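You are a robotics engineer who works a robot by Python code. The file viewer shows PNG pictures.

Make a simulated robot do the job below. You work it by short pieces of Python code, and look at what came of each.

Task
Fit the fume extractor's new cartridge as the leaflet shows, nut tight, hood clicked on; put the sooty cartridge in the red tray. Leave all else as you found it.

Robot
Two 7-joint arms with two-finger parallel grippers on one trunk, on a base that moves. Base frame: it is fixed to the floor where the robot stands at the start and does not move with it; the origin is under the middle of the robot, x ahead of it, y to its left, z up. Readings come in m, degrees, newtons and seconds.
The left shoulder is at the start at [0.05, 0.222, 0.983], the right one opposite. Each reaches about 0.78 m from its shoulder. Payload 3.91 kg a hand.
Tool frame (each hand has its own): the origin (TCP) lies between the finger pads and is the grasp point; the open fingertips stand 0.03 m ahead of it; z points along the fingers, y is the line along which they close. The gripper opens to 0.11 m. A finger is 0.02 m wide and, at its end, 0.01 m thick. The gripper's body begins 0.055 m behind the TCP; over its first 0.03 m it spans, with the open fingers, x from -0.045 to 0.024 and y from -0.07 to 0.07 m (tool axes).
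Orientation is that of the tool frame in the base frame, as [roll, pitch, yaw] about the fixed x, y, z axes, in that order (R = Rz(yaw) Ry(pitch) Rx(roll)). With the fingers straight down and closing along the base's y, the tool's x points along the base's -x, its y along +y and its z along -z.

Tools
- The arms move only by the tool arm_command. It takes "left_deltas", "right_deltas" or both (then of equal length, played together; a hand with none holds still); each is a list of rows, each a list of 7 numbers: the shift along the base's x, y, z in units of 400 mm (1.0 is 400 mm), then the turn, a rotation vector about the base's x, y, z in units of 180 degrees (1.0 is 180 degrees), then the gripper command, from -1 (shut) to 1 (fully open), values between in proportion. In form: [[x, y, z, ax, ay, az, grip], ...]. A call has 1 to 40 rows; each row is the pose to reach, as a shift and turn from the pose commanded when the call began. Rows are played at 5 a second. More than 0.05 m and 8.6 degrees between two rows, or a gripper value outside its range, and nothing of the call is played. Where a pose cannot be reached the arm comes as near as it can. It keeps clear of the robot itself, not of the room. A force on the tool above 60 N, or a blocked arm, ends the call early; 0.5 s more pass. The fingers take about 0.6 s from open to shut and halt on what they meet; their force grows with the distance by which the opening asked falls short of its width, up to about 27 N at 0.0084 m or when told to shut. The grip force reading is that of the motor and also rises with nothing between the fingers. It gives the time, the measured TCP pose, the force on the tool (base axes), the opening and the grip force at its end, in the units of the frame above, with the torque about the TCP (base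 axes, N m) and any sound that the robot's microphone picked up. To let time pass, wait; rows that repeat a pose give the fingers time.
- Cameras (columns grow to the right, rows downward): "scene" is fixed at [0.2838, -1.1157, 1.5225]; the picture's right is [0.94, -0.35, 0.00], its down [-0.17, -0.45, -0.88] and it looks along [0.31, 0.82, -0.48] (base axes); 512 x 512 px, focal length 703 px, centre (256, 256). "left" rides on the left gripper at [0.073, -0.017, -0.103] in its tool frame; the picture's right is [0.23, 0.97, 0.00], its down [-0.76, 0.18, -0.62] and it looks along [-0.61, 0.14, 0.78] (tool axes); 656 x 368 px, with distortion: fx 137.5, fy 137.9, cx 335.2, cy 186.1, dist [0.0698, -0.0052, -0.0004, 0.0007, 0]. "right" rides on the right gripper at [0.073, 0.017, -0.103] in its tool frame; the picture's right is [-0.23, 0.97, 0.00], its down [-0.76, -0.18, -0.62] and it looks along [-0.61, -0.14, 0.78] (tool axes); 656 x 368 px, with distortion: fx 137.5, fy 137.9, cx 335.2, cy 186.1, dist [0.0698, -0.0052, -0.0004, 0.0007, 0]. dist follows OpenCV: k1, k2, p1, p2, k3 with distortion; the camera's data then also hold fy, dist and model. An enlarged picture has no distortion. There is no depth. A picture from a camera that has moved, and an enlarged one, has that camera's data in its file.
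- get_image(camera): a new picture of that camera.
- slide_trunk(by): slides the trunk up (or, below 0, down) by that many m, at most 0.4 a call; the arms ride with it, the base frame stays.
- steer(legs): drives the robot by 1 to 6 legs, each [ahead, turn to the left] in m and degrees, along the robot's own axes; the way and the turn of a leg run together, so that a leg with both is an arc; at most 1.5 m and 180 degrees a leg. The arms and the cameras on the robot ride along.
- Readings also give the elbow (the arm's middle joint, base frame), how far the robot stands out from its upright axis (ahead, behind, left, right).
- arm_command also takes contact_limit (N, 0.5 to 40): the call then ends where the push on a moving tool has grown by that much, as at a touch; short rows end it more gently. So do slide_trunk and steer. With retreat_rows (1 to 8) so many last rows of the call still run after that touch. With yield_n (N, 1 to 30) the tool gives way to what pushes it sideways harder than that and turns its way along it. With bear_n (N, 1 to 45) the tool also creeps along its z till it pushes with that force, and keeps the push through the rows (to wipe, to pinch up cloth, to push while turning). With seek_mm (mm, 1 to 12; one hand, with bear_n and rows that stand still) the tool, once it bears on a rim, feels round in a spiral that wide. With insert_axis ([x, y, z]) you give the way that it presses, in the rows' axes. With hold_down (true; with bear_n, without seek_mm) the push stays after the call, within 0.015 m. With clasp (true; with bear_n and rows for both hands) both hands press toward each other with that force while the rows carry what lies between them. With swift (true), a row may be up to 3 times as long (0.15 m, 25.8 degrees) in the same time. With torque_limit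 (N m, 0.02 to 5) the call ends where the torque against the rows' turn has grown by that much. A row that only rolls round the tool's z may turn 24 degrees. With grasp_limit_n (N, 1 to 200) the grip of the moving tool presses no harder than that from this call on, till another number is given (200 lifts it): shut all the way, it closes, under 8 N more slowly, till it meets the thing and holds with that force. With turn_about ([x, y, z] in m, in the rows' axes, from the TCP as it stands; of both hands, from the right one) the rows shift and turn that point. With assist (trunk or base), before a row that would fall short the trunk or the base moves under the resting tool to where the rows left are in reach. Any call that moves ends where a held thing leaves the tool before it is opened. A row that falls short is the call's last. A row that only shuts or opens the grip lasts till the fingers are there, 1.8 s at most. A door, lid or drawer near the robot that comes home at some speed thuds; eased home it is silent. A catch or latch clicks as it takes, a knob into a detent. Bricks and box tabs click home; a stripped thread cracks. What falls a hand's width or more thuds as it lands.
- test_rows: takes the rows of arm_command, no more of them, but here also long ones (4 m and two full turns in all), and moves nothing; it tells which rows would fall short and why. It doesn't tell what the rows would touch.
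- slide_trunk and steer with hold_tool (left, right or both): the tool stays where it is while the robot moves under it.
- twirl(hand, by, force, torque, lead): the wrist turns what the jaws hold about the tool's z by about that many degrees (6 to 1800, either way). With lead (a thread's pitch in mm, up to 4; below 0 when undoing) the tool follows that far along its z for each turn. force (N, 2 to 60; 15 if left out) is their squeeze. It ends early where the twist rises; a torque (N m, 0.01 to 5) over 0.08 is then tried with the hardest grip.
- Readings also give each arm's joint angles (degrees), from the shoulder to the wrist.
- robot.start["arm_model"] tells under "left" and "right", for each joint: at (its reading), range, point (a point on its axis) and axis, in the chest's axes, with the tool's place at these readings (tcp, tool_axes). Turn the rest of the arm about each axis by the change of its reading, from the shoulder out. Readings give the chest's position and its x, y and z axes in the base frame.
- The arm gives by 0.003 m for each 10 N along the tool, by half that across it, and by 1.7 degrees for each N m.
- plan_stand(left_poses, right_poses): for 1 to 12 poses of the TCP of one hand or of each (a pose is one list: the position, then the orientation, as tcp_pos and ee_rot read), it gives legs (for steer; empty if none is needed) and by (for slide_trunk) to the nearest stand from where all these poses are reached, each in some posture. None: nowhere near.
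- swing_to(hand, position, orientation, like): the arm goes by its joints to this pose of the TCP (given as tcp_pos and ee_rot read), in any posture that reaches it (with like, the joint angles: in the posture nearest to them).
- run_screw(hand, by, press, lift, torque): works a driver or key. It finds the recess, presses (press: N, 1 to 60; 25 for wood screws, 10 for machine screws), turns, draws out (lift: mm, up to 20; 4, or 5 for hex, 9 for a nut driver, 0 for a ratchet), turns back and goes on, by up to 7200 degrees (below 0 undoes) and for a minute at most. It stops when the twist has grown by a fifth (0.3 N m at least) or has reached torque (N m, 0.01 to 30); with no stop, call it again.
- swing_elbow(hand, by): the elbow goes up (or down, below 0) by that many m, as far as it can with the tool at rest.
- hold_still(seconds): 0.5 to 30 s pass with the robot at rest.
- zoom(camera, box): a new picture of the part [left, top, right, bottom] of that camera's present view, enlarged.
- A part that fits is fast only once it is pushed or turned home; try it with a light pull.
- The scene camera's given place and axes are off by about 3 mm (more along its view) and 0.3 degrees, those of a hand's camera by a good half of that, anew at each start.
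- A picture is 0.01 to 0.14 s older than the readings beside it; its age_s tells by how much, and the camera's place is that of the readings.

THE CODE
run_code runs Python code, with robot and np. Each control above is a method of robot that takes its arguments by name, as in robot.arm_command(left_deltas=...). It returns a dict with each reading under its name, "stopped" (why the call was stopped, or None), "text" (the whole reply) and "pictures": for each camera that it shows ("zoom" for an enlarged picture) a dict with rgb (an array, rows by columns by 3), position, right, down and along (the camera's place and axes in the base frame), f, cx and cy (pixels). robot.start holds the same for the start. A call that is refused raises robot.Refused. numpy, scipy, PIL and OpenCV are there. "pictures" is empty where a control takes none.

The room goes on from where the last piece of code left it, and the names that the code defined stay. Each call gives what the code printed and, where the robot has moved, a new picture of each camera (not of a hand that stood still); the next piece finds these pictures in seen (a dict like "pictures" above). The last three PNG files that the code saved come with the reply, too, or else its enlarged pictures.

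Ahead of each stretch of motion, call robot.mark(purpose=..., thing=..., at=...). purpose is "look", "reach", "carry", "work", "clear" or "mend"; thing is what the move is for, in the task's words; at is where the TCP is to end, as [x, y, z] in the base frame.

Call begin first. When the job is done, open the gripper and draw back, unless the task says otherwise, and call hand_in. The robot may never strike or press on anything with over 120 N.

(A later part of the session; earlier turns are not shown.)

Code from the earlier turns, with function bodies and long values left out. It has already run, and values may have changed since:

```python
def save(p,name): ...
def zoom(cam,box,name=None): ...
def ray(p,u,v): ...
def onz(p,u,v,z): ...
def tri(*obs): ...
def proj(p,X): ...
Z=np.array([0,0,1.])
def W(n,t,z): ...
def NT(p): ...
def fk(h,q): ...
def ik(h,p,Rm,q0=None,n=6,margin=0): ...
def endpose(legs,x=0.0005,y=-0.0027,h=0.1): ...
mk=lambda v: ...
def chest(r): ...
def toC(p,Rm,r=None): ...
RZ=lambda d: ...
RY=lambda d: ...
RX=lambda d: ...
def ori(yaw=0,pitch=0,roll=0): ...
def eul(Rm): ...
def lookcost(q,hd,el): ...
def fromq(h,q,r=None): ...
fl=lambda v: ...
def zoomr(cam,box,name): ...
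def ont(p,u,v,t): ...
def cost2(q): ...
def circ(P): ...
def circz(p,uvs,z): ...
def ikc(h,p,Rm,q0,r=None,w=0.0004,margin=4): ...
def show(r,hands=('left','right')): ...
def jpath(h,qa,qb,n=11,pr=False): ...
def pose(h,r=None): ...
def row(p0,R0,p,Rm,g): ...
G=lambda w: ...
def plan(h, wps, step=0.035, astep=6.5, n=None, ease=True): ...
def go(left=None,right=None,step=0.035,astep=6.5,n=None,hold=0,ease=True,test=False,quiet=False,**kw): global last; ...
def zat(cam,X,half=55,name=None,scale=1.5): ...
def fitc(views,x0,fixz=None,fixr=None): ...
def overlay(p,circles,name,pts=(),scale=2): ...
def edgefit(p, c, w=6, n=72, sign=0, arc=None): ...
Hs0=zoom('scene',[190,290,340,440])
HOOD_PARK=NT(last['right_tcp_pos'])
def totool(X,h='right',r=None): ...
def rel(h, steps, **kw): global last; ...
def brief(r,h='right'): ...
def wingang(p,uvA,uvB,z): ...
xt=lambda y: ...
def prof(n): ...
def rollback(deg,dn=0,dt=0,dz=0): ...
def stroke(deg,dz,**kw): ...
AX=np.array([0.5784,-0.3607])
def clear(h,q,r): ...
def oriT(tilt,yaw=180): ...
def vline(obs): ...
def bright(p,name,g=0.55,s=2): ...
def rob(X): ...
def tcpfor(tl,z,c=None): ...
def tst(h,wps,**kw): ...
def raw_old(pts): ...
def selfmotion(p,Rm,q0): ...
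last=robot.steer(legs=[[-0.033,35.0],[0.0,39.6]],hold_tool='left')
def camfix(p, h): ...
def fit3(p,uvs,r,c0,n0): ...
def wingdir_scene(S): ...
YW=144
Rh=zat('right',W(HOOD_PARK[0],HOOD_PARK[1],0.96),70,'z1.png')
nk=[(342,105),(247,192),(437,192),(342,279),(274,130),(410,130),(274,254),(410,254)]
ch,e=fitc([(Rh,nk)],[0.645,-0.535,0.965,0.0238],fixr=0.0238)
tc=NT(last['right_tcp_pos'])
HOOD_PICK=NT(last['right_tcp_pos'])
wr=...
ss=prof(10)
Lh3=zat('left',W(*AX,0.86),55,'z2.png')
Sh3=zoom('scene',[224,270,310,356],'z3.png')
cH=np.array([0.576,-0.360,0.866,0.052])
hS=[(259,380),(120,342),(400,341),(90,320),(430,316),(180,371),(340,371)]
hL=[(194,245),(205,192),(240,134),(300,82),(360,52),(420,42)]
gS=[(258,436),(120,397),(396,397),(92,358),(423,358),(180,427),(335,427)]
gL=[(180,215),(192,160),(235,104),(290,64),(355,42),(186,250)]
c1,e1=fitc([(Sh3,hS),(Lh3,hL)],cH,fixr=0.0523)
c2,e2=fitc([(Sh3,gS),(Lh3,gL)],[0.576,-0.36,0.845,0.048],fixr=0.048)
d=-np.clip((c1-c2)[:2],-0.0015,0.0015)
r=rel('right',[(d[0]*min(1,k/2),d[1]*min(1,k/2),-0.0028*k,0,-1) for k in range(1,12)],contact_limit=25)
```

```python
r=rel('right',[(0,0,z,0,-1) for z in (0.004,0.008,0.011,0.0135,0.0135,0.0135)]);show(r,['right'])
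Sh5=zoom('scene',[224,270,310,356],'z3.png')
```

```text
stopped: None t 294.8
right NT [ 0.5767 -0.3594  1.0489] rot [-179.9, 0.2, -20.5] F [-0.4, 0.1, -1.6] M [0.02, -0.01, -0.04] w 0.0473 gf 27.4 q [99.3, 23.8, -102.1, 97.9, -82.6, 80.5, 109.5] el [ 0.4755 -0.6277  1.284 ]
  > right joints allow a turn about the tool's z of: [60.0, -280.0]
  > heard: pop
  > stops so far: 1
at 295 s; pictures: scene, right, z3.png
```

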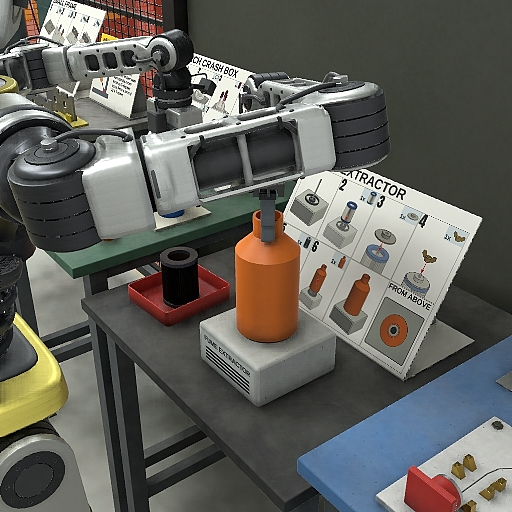

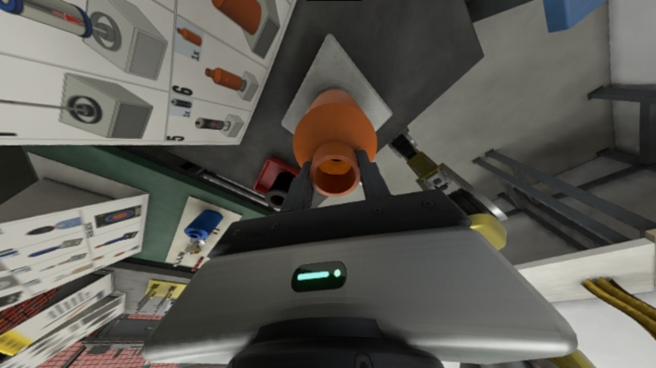

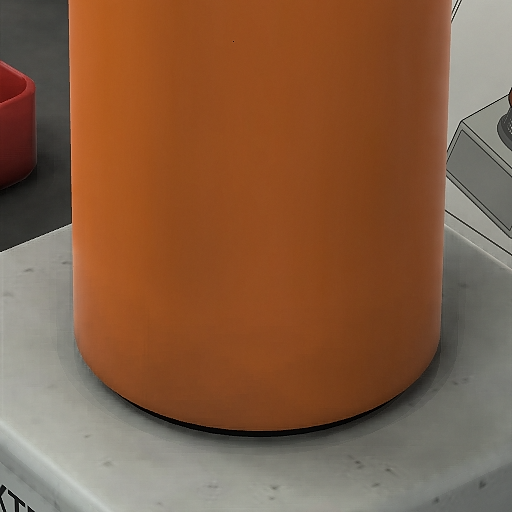

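```python
robot.mark(purpose='mend',thing='hood',at=fl(W(*AX,1.044)))
r=rel('right',[(0,0,0.018*s,0,-1) for s in prof(4)]);brief(r)
z0=r['right_tcp_pos'][2]
r=rel('right',[(0,0,-0.003*k,0,-1) for k in range(1,13)]+[(0,0,-0.036,0,-1)]*2,contact_limit=32);show(r,['right'])
Sh6=zoom('scene',[224,270,310,356],'z3.png')
Rh5=zat('right',np.array(last['right_tcp_pos'])-0.01*Z,90,'z2.png')
print(last['chest position'])
```

```text
t 295.9 [ 0.5772 -0.3603  1.0668] yaw 143.8 F [ 0.6 -0.6 -2.1] M [0.02, 0.01, 0.02] w 0.0473 j7 109.2  
stopped: None t 298.9
right NT [ 0.577  -0.3603  1.0458] rot [-179.9, -0.2, -20.5] F [-1.1, -4.8, 25.7] M [-0.3, 0.18, 0.08] w 0.0473 gf 27.4 q [98.5, 23.6, -102.2, 97.6, -83.5, 80.4, 109.5] el [ 0.4786 -0.6237  1.2795]
  > right joints allow a turn about the tool's z of: [60.0, -280.0]
  > heard: snap
  > stops so far: 1
[0.2224, -0.2559, 1.2425]
at 299 s; pictures: scene, right, z3.png, z2.png
```

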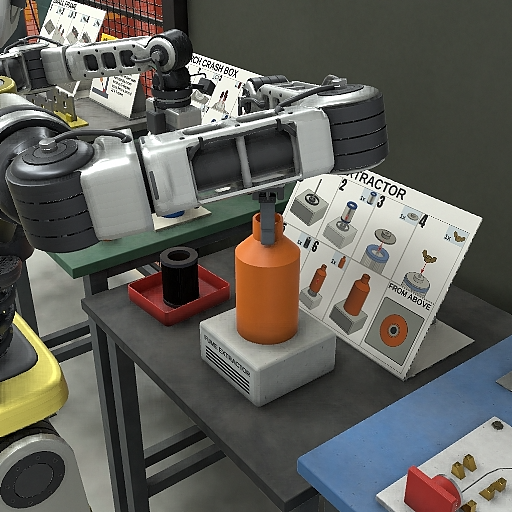

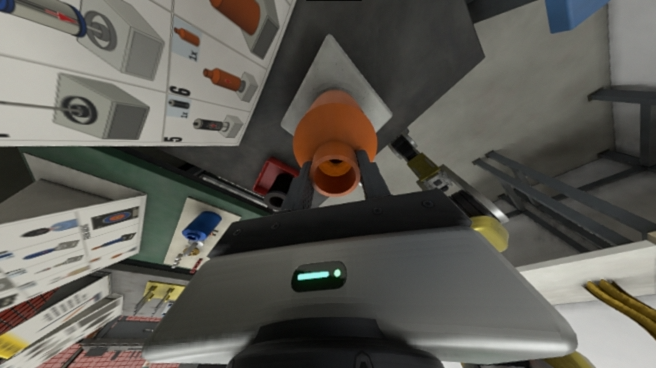

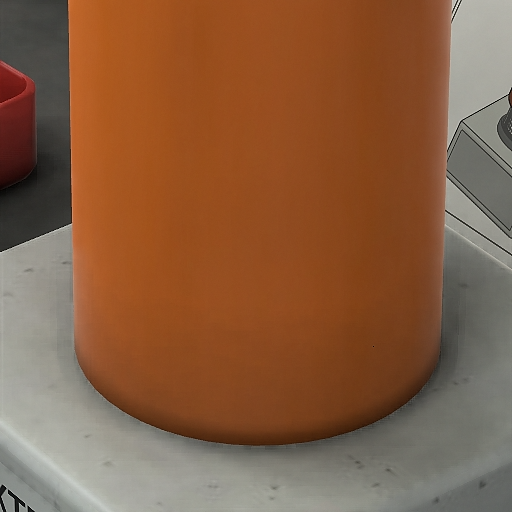

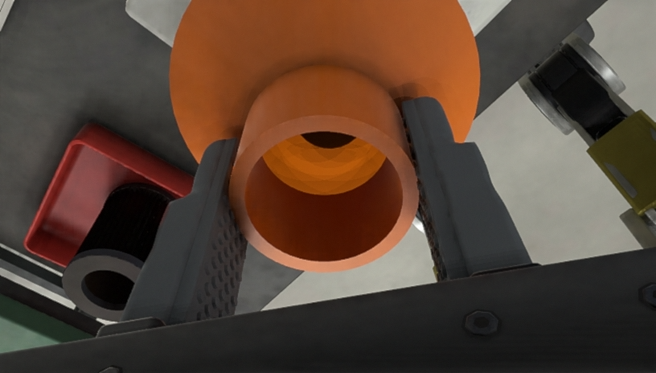

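```python
robot.mark(purpose='work',thing='hood',at=fl(W(*AX,1.045)))
r=rel('right',[(0,0,0.012*s,0,-1) for s in prof(6)]+[(0,0,0.012,0,-1)]*2);brief(r);print(r['chest position'])
tot=0.012
for i in range(3):
    F=r['right_ft_force'][2]
    if F<-5.0 or 'pop' in r['text']: break
    dz=float(np.clip((F+5.8)/2.4,0.6,3.0))*0.001
    r=rel('right',[(0,0,dz/2,0,-1)]+[(0,0,dz,0,-1)]*3);tot+=dz;brief(r);print(tot,r['chest position'])
Sh7=zoom('scene',[224,270,310,356],'z3.png')
```

```text
t 300.6 [ 0.577  -0.3603  1.0458] yaw 143.8 F [-0.9 -0.3  3. ] M [-0.03, -0.06, 0.08] w 0.0473 j7 109.8  
[0.2234, -0.2568, 1.2422]
t 302.0 [ 0.577  -0.3603  1.0458] yaw 143.8 F [-1.7  0.3 -5.5] M [0.02, -0.2, 0.0] w 0.0473 j7 109.8  
0.015 [0.2239, -0.2567, 1.2422]
at 302 s; pictures: scene, z3.png
```

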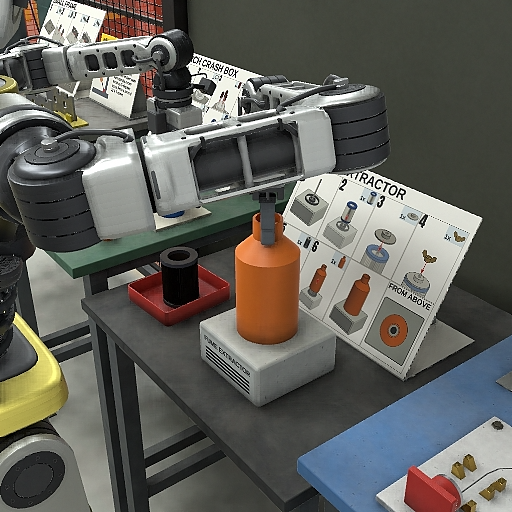

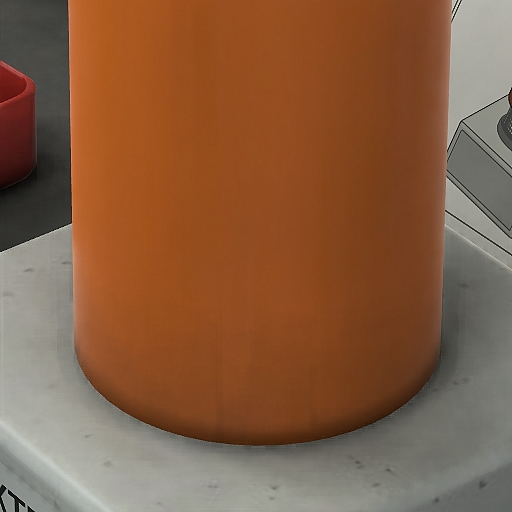

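```python
robot.mark(purpose='clear',thing='hood',at=fl(W(0.49,-0.55,1.16)))
r=rel('right',[(0,0,-0.002,0,-1),(0,0,-0.002,0,G(0.08))]);brief(r)
wr=[(W(0.577,-0.362,1.10),None,G(0.09)),(W(0.545,-0.44,1.16),None,1.0),(W(0.49,-0.55,1.18),ori(YW),1.0)]
print(tst('right',wr,step=0.032))
go(right=wr,step=0.032)
F1=zoom('scene',[190,290,340,440],'z1.png')
F2=zoom('left',[250,20,656,250],'z2.png')
F3=zoom('scene',[110,190,370,450],'z3.png')
print('difference to the start round the hood foot',np.abs(F1['rgb'][120:200,150:380].astype(float)-Hs0['rgb'][120:200,150:380]).mean())
```

```text
t 302.8 [ 0.5775 -0.3601  1.044 ] yaw 143.8 F [ 0.6  0.2 -0.3] M [-0.03, 0.01, 0.01] w 0.0803 j7 109.8  
(13, 'every row is in reach')
stopped: None t 305.7
right NT [ 0.4909 -0.5497  1.1794] rot [-179.9, -0.1, -20.4] F [-0.2, -0.3, 0.6] M [0.01, -0.04, 0.0] w 0.1095 gf 0.1 q [116.9, 64.0, -93.9, 122.3, -69.1, 100.7, 96.5] el [ 0.3354 -0.7837  1.3099]
  > right joints allow a turn about the tool's z of: [80.0, -270.0]
  > stops so far: 1
difference to the start round the hood foot 4.870489130434783
at 306 s; pictures: scene, right, z1.png, z2.png, z3.png
```

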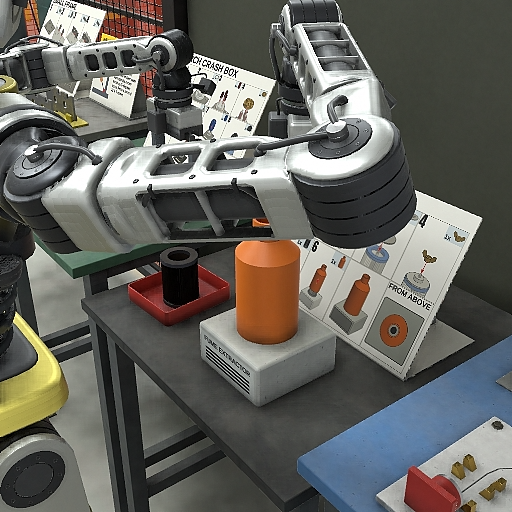

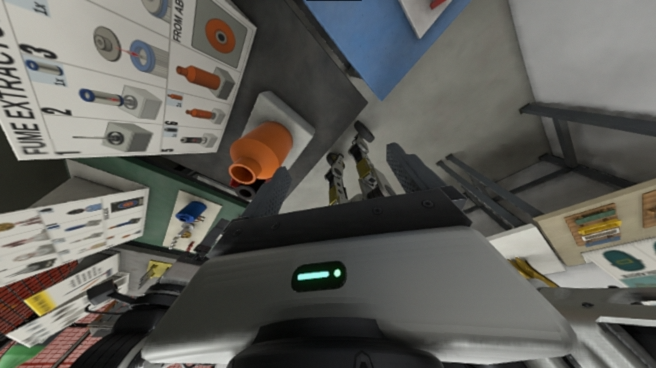

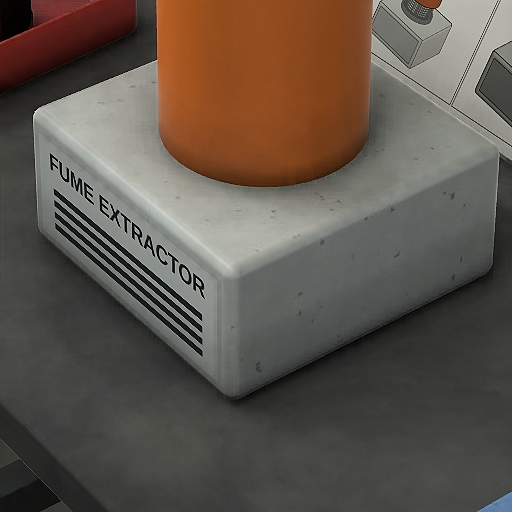

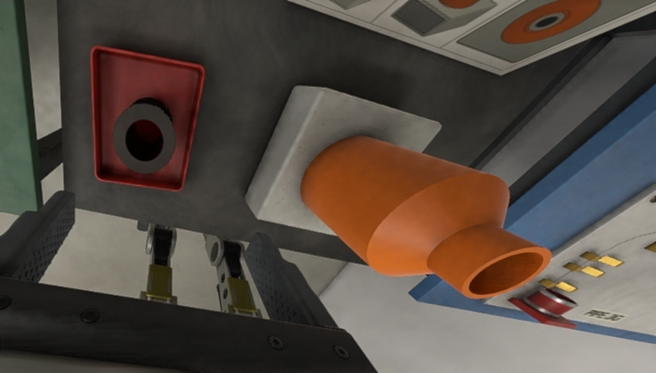

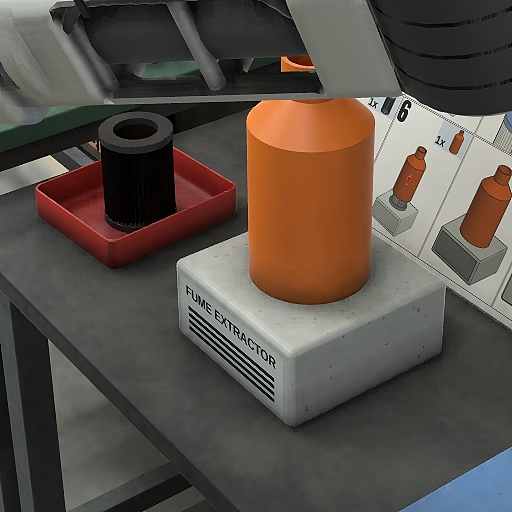

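Request:
hand_in()

```text
Handed in.
```

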